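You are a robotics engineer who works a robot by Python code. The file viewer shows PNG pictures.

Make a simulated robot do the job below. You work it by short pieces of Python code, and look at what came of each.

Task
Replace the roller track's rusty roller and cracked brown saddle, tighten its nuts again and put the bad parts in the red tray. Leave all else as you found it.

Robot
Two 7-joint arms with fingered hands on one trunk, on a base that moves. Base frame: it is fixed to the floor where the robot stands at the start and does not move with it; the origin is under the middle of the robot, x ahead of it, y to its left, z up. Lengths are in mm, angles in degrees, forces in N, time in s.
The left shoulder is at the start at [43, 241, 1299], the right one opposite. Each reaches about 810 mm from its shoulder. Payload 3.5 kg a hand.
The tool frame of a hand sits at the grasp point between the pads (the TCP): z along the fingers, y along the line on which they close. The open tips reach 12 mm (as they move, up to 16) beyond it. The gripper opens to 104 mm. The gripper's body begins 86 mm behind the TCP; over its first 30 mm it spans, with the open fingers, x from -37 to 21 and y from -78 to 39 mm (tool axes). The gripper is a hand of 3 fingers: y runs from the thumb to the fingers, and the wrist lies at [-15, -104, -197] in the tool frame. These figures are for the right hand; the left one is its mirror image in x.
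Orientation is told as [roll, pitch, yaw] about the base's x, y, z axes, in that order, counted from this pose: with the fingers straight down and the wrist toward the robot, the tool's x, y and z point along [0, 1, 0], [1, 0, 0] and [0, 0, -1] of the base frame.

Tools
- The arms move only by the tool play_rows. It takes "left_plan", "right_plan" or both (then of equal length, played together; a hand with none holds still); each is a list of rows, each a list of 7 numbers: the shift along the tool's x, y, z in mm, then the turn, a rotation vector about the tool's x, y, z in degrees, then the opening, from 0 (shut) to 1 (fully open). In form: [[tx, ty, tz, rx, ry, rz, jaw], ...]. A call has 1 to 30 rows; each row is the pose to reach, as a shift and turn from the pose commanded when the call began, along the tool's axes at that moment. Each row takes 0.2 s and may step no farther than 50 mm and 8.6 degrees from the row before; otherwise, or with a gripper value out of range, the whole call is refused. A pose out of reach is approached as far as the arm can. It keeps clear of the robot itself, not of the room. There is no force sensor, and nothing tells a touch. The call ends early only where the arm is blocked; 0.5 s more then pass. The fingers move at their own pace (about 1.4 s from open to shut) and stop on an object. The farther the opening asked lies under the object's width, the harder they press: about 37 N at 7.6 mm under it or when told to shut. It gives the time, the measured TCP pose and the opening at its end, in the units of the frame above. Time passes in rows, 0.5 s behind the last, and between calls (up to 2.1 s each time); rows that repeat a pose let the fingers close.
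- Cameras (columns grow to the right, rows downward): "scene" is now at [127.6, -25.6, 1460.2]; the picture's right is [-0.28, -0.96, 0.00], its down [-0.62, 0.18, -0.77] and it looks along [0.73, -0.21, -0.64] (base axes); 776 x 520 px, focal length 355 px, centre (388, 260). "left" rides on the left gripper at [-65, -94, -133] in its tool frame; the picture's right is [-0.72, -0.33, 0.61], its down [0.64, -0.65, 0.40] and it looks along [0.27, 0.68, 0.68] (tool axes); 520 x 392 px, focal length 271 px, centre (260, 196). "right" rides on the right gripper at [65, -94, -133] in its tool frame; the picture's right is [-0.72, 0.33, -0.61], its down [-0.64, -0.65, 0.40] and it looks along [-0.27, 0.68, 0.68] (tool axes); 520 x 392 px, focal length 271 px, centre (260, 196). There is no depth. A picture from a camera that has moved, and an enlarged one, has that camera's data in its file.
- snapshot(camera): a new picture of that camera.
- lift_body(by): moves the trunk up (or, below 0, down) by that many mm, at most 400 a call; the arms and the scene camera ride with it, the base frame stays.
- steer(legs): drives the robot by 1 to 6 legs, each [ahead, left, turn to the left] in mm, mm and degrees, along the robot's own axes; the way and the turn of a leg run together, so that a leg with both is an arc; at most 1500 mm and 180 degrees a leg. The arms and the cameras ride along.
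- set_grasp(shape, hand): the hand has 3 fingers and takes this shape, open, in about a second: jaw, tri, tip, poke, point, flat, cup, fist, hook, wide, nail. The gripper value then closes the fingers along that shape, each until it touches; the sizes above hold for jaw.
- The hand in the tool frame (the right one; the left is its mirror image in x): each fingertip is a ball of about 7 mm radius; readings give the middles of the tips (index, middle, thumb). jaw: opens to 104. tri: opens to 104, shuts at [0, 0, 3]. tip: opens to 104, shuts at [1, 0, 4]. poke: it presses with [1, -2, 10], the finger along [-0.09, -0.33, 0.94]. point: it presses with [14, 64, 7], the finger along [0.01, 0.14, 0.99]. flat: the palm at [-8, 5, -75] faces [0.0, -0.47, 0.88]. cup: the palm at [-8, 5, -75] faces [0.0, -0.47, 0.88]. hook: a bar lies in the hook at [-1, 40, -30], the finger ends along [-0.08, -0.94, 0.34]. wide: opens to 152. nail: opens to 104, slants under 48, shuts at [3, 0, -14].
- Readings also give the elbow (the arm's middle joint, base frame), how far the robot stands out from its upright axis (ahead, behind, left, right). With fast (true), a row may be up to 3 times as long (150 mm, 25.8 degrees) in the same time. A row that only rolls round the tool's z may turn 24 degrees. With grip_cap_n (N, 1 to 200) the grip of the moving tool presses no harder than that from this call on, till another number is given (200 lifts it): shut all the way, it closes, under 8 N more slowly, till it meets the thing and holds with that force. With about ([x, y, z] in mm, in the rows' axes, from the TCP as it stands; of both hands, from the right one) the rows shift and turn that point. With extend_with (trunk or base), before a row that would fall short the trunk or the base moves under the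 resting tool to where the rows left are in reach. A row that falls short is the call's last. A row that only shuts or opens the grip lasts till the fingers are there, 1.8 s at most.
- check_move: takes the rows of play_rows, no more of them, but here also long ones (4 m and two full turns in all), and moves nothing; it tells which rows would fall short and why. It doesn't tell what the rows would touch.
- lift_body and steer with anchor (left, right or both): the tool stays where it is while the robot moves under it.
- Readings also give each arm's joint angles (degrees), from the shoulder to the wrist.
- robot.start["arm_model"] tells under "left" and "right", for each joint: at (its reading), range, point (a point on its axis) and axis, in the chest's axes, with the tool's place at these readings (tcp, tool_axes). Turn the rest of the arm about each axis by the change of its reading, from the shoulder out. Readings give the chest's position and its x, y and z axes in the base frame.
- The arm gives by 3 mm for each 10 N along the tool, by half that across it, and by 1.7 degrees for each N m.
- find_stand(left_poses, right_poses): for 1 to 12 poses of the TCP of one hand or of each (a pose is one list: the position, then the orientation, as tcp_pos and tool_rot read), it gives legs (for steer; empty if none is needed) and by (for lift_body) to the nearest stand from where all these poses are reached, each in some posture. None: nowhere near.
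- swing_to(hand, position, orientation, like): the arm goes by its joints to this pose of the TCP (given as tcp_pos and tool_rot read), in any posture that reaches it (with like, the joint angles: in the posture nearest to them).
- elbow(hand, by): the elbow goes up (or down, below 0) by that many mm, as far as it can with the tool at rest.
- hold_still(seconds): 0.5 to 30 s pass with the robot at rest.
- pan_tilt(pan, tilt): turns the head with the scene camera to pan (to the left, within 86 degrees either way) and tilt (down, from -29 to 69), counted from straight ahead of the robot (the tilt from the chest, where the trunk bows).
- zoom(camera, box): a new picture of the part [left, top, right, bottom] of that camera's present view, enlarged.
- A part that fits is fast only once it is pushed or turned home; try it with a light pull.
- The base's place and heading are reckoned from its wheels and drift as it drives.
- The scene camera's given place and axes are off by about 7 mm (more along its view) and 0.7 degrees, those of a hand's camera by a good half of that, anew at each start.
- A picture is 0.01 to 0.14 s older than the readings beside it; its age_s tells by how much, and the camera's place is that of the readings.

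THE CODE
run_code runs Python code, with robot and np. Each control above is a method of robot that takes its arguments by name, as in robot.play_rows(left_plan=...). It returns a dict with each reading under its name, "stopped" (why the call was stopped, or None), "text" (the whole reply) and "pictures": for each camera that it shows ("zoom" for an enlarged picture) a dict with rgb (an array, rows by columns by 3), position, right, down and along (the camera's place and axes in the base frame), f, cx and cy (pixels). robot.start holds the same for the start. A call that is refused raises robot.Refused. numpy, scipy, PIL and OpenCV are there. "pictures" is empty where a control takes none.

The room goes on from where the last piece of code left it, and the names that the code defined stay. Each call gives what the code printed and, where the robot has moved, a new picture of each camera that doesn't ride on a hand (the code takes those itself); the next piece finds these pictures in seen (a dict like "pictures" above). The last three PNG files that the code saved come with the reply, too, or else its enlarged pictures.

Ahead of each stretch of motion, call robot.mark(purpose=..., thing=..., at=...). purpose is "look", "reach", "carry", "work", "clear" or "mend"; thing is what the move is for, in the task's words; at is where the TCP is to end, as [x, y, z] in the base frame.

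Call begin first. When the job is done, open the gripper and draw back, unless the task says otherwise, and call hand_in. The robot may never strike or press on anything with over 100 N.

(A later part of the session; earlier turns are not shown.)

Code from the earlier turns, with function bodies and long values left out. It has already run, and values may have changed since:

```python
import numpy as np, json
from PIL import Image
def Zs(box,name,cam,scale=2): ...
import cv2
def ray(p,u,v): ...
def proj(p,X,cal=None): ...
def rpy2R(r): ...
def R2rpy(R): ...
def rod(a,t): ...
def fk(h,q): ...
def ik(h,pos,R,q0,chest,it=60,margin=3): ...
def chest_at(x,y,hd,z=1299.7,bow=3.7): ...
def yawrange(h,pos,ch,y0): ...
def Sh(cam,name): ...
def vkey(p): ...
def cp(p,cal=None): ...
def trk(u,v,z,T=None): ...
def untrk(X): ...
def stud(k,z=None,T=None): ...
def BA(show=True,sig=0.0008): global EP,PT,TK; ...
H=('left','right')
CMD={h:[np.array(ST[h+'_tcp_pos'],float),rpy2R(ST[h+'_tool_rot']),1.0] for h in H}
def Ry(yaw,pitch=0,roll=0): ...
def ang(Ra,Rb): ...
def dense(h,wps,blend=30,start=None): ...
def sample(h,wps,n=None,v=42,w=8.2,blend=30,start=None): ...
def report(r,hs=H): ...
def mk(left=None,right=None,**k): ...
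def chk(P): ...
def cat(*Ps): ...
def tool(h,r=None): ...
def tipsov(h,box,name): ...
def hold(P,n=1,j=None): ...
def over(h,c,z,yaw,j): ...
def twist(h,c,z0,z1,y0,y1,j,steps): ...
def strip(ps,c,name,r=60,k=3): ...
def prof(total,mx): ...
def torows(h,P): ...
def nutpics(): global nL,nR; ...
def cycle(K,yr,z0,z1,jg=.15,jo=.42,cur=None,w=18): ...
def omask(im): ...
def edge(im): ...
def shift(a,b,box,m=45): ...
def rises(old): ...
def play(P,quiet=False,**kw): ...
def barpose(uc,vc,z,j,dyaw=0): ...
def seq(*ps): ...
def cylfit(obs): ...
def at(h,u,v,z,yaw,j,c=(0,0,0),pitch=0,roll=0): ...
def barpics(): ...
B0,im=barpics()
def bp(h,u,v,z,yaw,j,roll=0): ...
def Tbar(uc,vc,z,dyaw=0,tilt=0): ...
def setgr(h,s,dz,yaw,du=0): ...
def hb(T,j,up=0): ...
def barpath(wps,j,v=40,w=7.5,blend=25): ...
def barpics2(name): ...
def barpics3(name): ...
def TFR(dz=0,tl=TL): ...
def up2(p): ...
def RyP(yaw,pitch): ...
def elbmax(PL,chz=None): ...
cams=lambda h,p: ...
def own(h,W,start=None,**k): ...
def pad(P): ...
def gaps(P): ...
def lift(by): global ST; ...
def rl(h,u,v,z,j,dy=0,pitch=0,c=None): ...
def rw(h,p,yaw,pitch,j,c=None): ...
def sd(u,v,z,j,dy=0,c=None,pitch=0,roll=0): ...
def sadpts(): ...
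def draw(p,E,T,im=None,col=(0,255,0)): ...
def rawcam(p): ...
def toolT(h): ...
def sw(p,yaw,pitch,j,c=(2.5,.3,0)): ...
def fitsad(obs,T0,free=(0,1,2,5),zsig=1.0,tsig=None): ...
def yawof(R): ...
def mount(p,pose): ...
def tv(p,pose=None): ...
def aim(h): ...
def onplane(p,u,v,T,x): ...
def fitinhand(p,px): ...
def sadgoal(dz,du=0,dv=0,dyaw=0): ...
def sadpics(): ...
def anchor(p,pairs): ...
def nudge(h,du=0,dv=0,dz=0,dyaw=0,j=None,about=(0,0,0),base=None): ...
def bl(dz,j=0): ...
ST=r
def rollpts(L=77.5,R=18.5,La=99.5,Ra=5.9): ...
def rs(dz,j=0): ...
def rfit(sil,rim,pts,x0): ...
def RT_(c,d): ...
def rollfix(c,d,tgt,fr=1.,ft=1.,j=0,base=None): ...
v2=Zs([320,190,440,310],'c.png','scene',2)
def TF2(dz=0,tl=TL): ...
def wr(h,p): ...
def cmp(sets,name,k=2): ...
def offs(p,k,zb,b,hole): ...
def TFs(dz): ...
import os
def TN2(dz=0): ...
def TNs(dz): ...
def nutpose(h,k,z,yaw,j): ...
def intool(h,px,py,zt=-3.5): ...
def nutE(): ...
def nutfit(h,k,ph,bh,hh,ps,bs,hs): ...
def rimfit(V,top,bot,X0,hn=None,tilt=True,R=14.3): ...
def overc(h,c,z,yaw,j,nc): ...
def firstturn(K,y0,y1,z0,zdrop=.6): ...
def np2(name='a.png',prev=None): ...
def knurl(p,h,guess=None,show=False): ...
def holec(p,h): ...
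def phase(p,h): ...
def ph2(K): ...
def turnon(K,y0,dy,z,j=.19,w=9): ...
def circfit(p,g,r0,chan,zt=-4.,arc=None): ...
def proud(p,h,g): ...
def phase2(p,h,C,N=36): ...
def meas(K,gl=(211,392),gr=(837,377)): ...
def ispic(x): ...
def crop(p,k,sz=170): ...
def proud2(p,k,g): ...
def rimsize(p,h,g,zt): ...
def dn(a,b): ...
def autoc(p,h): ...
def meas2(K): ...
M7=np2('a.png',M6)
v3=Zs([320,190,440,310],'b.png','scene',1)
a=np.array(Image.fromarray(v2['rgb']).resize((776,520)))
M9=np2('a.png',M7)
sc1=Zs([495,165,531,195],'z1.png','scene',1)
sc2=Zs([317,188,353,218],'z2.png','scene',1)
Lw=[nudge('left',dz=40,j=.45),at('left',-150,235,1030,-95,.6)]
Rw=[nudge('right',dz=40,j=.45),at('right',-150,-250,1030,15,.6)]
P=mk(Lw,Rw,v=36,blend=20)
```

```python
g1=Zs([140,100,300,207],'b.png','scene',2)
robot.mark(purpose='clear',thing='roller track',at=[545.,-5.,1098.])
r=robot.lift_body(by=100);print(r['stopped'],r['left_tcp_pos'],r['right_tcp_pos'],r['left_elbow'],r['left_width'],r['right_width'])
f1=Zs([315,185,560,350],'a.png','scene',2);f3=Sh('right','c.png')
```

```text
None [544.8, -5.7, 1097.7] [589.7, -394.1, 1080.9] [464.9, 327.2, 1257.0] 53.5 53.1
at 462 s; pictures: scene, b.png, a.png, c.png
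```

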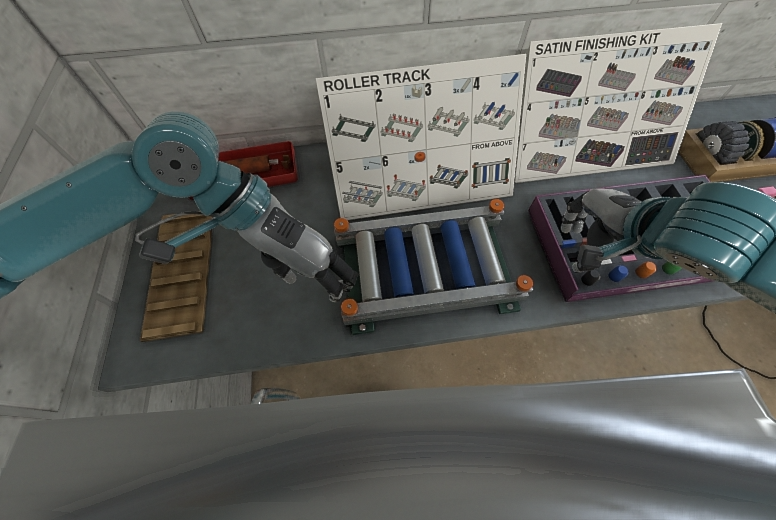

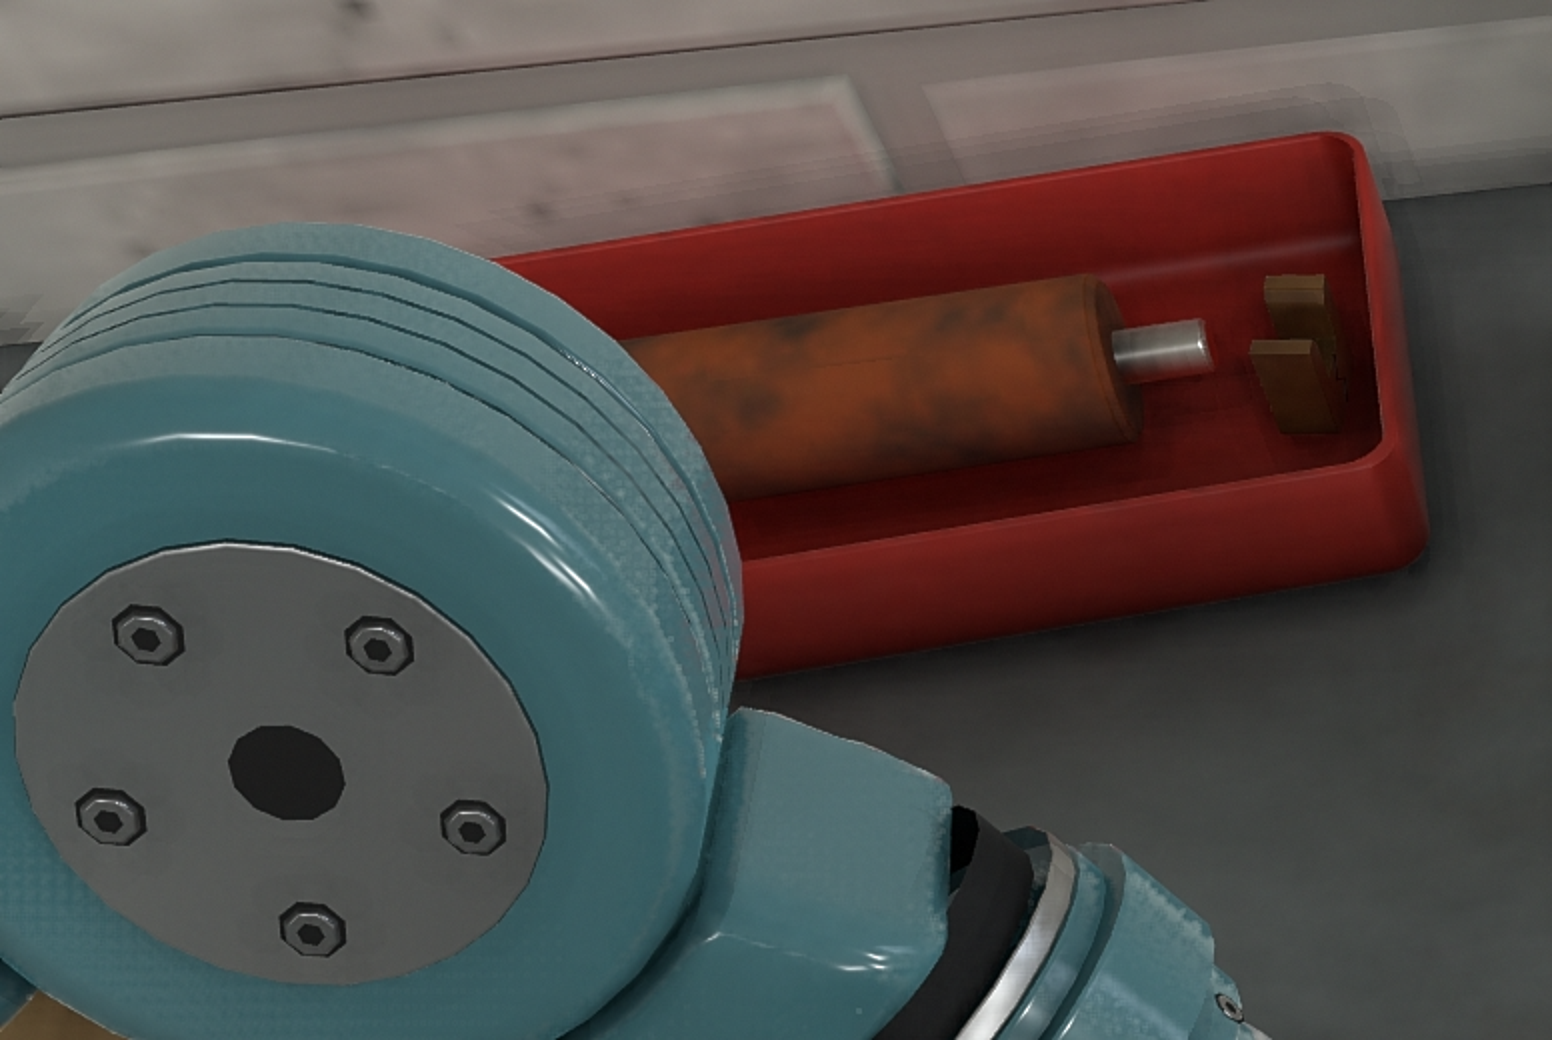

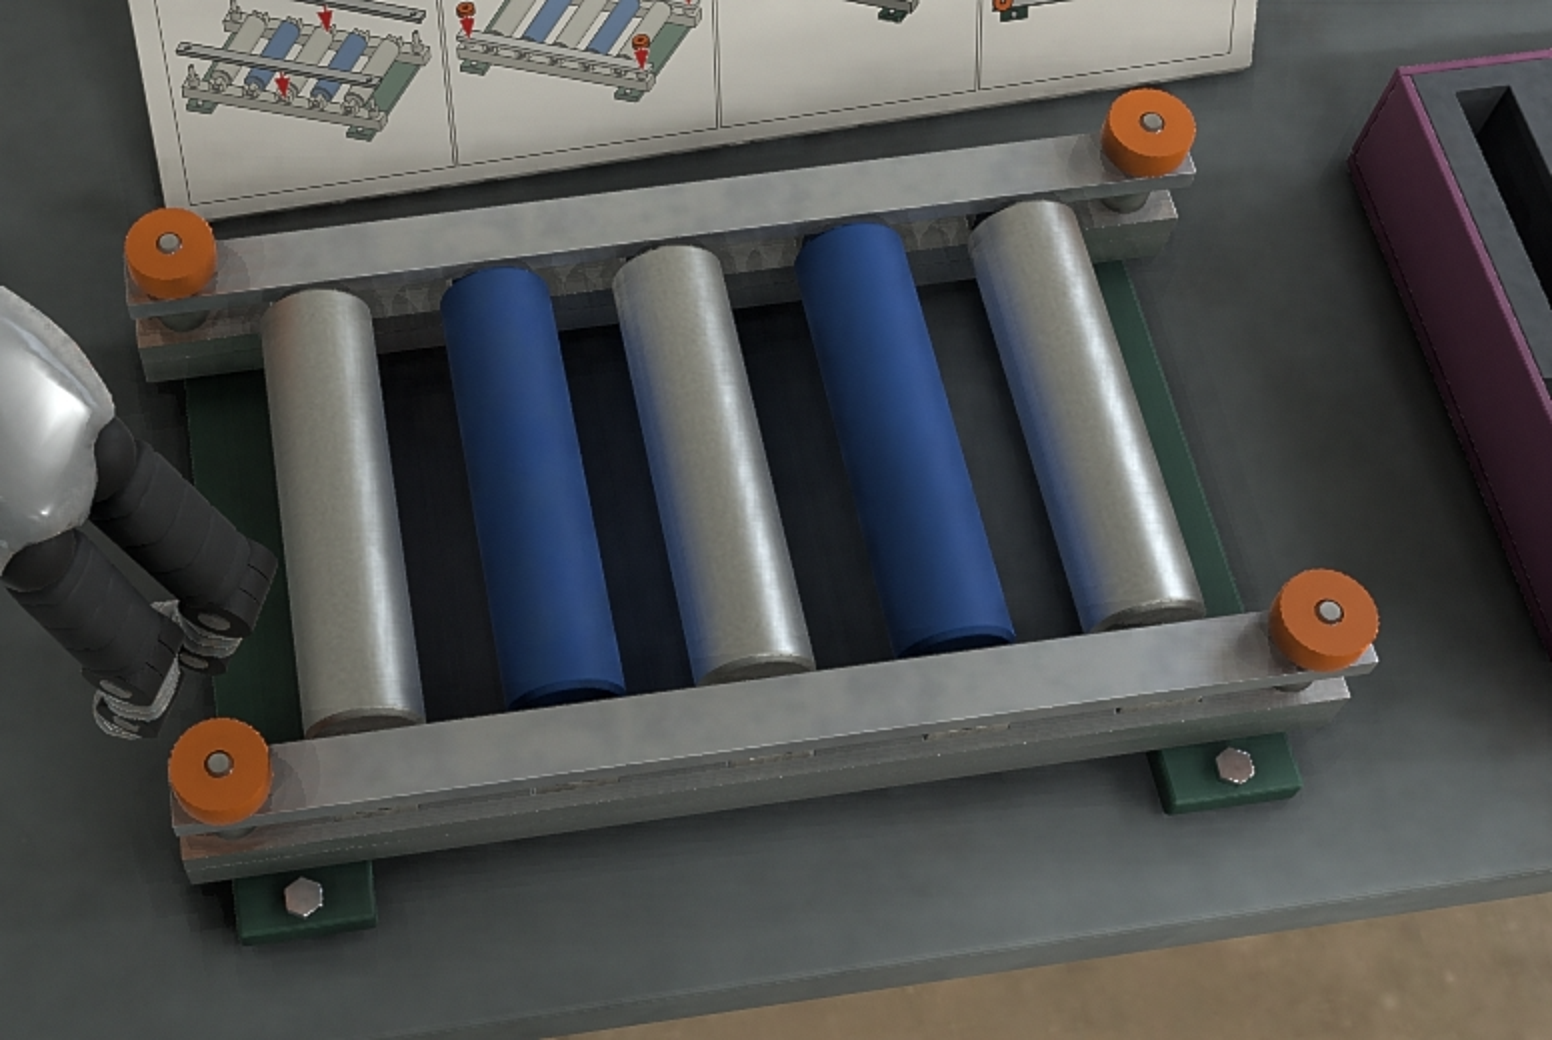

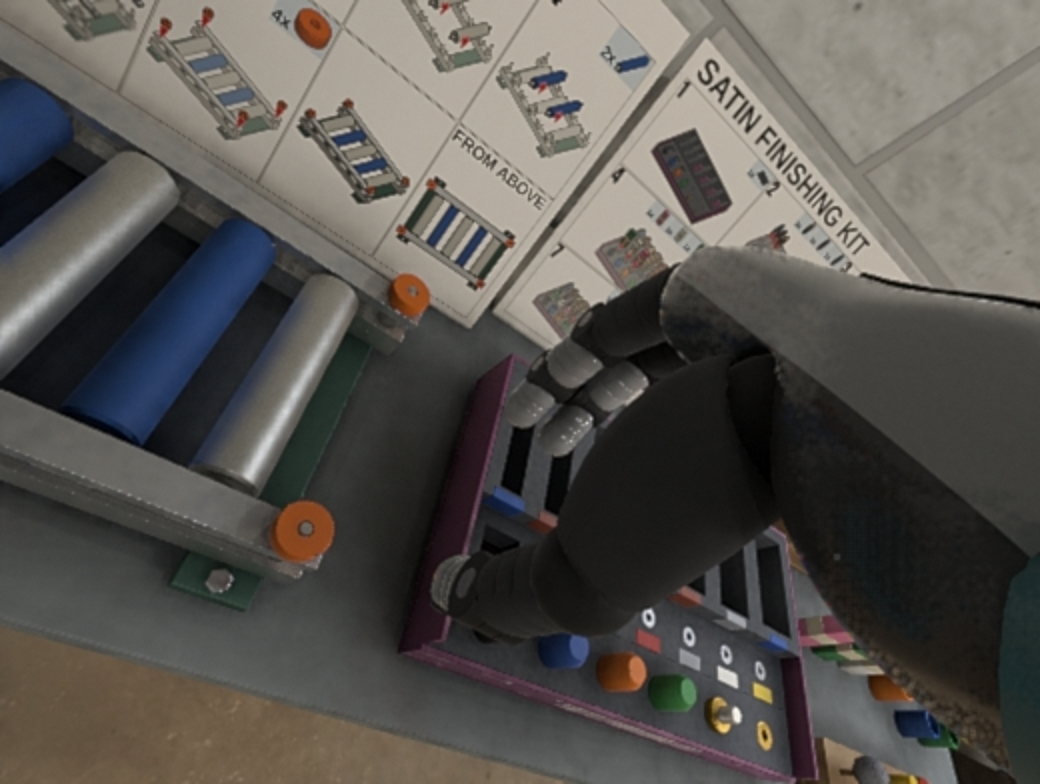

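```python
p0=robot.start['pictures']['scene'];p1=robot.snapshot(camera='scene')['pictures']['scene']
def top(p):
    xs=np.arange(1150,440,-1.);ys=np.arange(520,-1000,-1.);X=np.stack([*np.meshgrid(xs,ys,indexing='ij'),np.full((len(xs),len(ys)),865.)],-1)
    uv=proj(p,X).astype(np.float32);return cv2.remap(p['rgb'],uv[...,0],uv[...,1],cv2.INTER_CUBIC)
Image.fromarray(np.vstack([top(p0),top(p1)])).save('a.png')
```

```text
Traceback (most recent call last):
  File "code158", line 5, in <module>
    Image.fromarray(np.vstack([top(p0),top(p1)])).save('a.png')
                               ~~~^^^^
  File "code158", line 4, in top
    uv=proj(p,X).astype(np.float32);return cv2.remap(p['rgb'],uv[...,0],uv[...,1],cv2.INTER_CUBIC)
       ~~~~^^^^^
  File "code8", line 19, in proj
    o,R=cp(p,cal);d=(np.array(X,float)-o)@R
        ~~^^^^^^^
  File "code17", line 9, in cp
    c=cal[p['cam']]+vw.get(vkey(p),0)
          ~^^^^^^^
KeyError: 'cam'
at 462 s; pictures: none, as the robot has not moved
```

```python
p0=dict(p0,cam='scene');p1=dict(p1,cam='scene')
Image.fromarray(np.vstack([top(p0),top(p1)])).save('a.png')
```

```text
at 462 s; pictures: a.png
```

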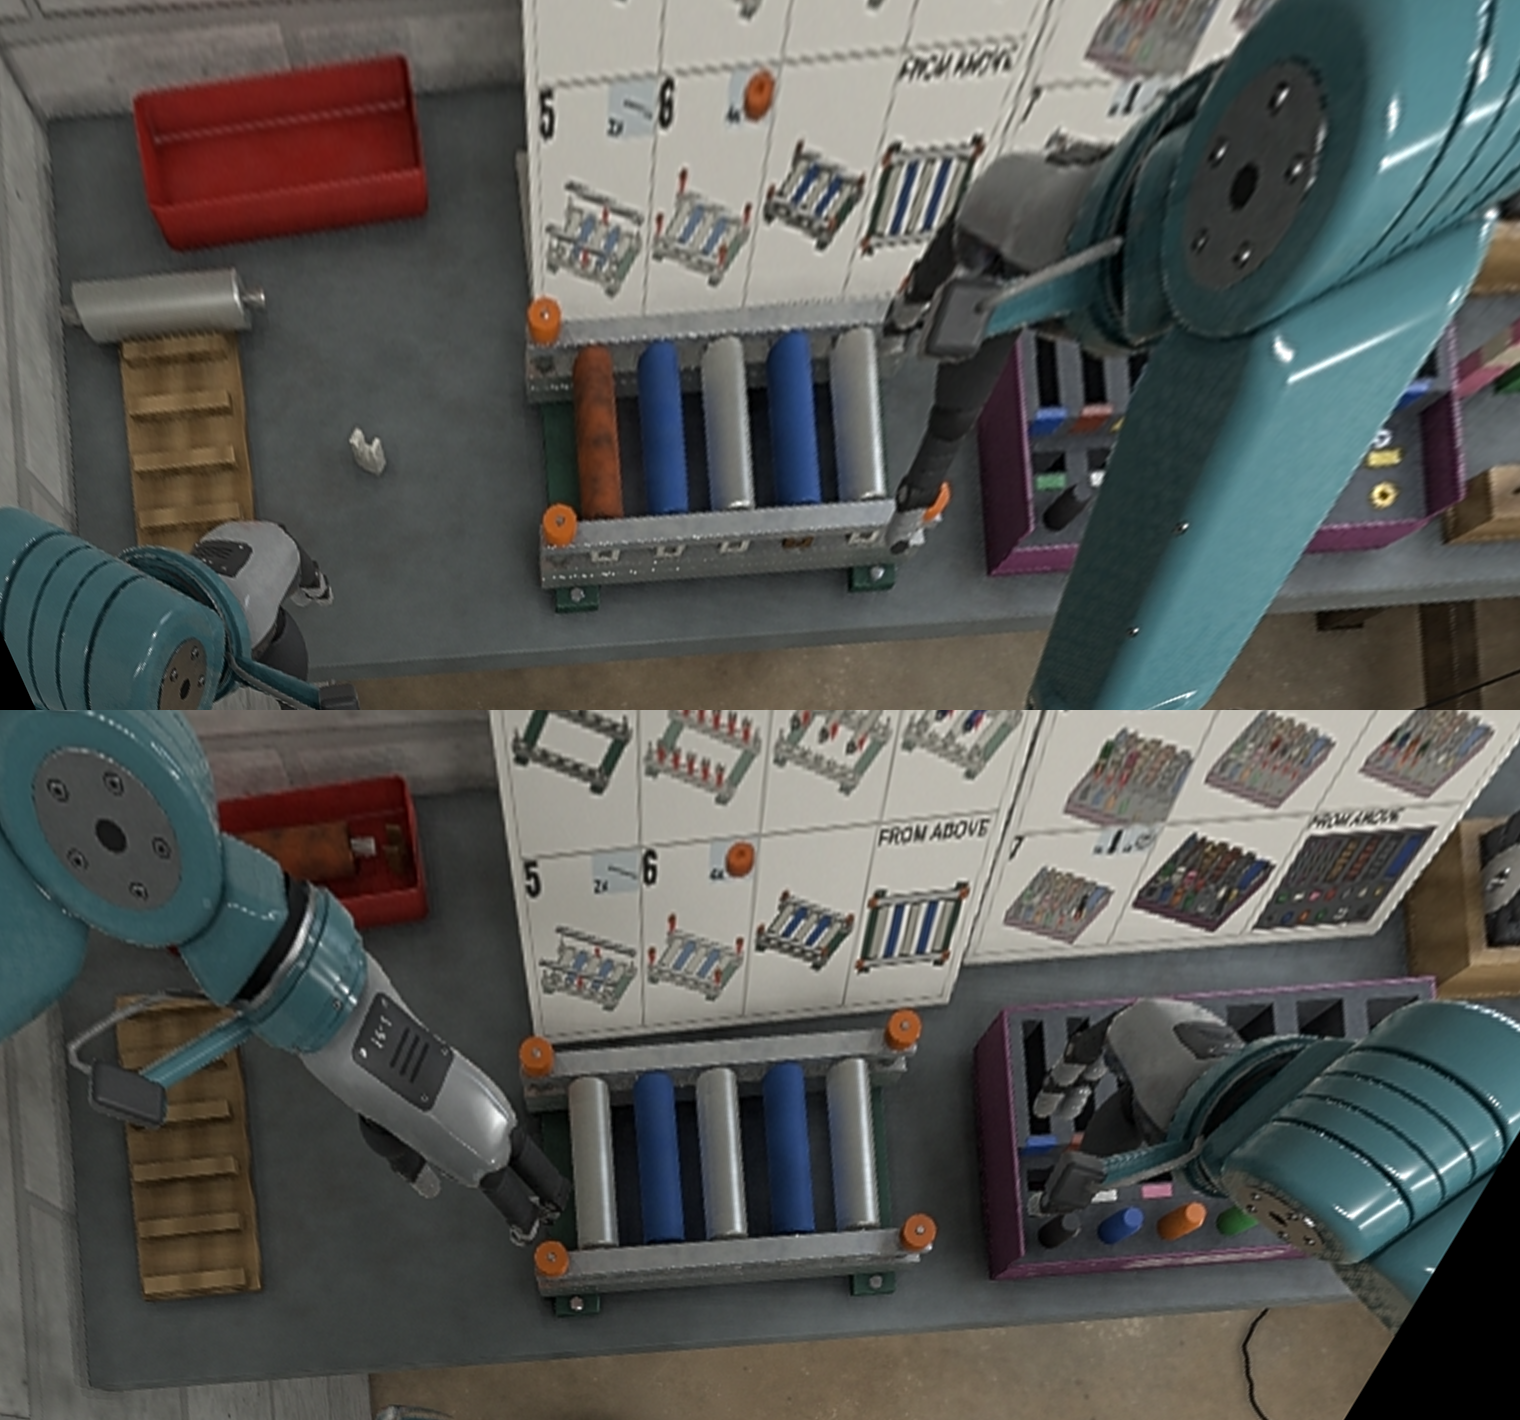

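Request:
hand_in()

```text
Handed in.
```

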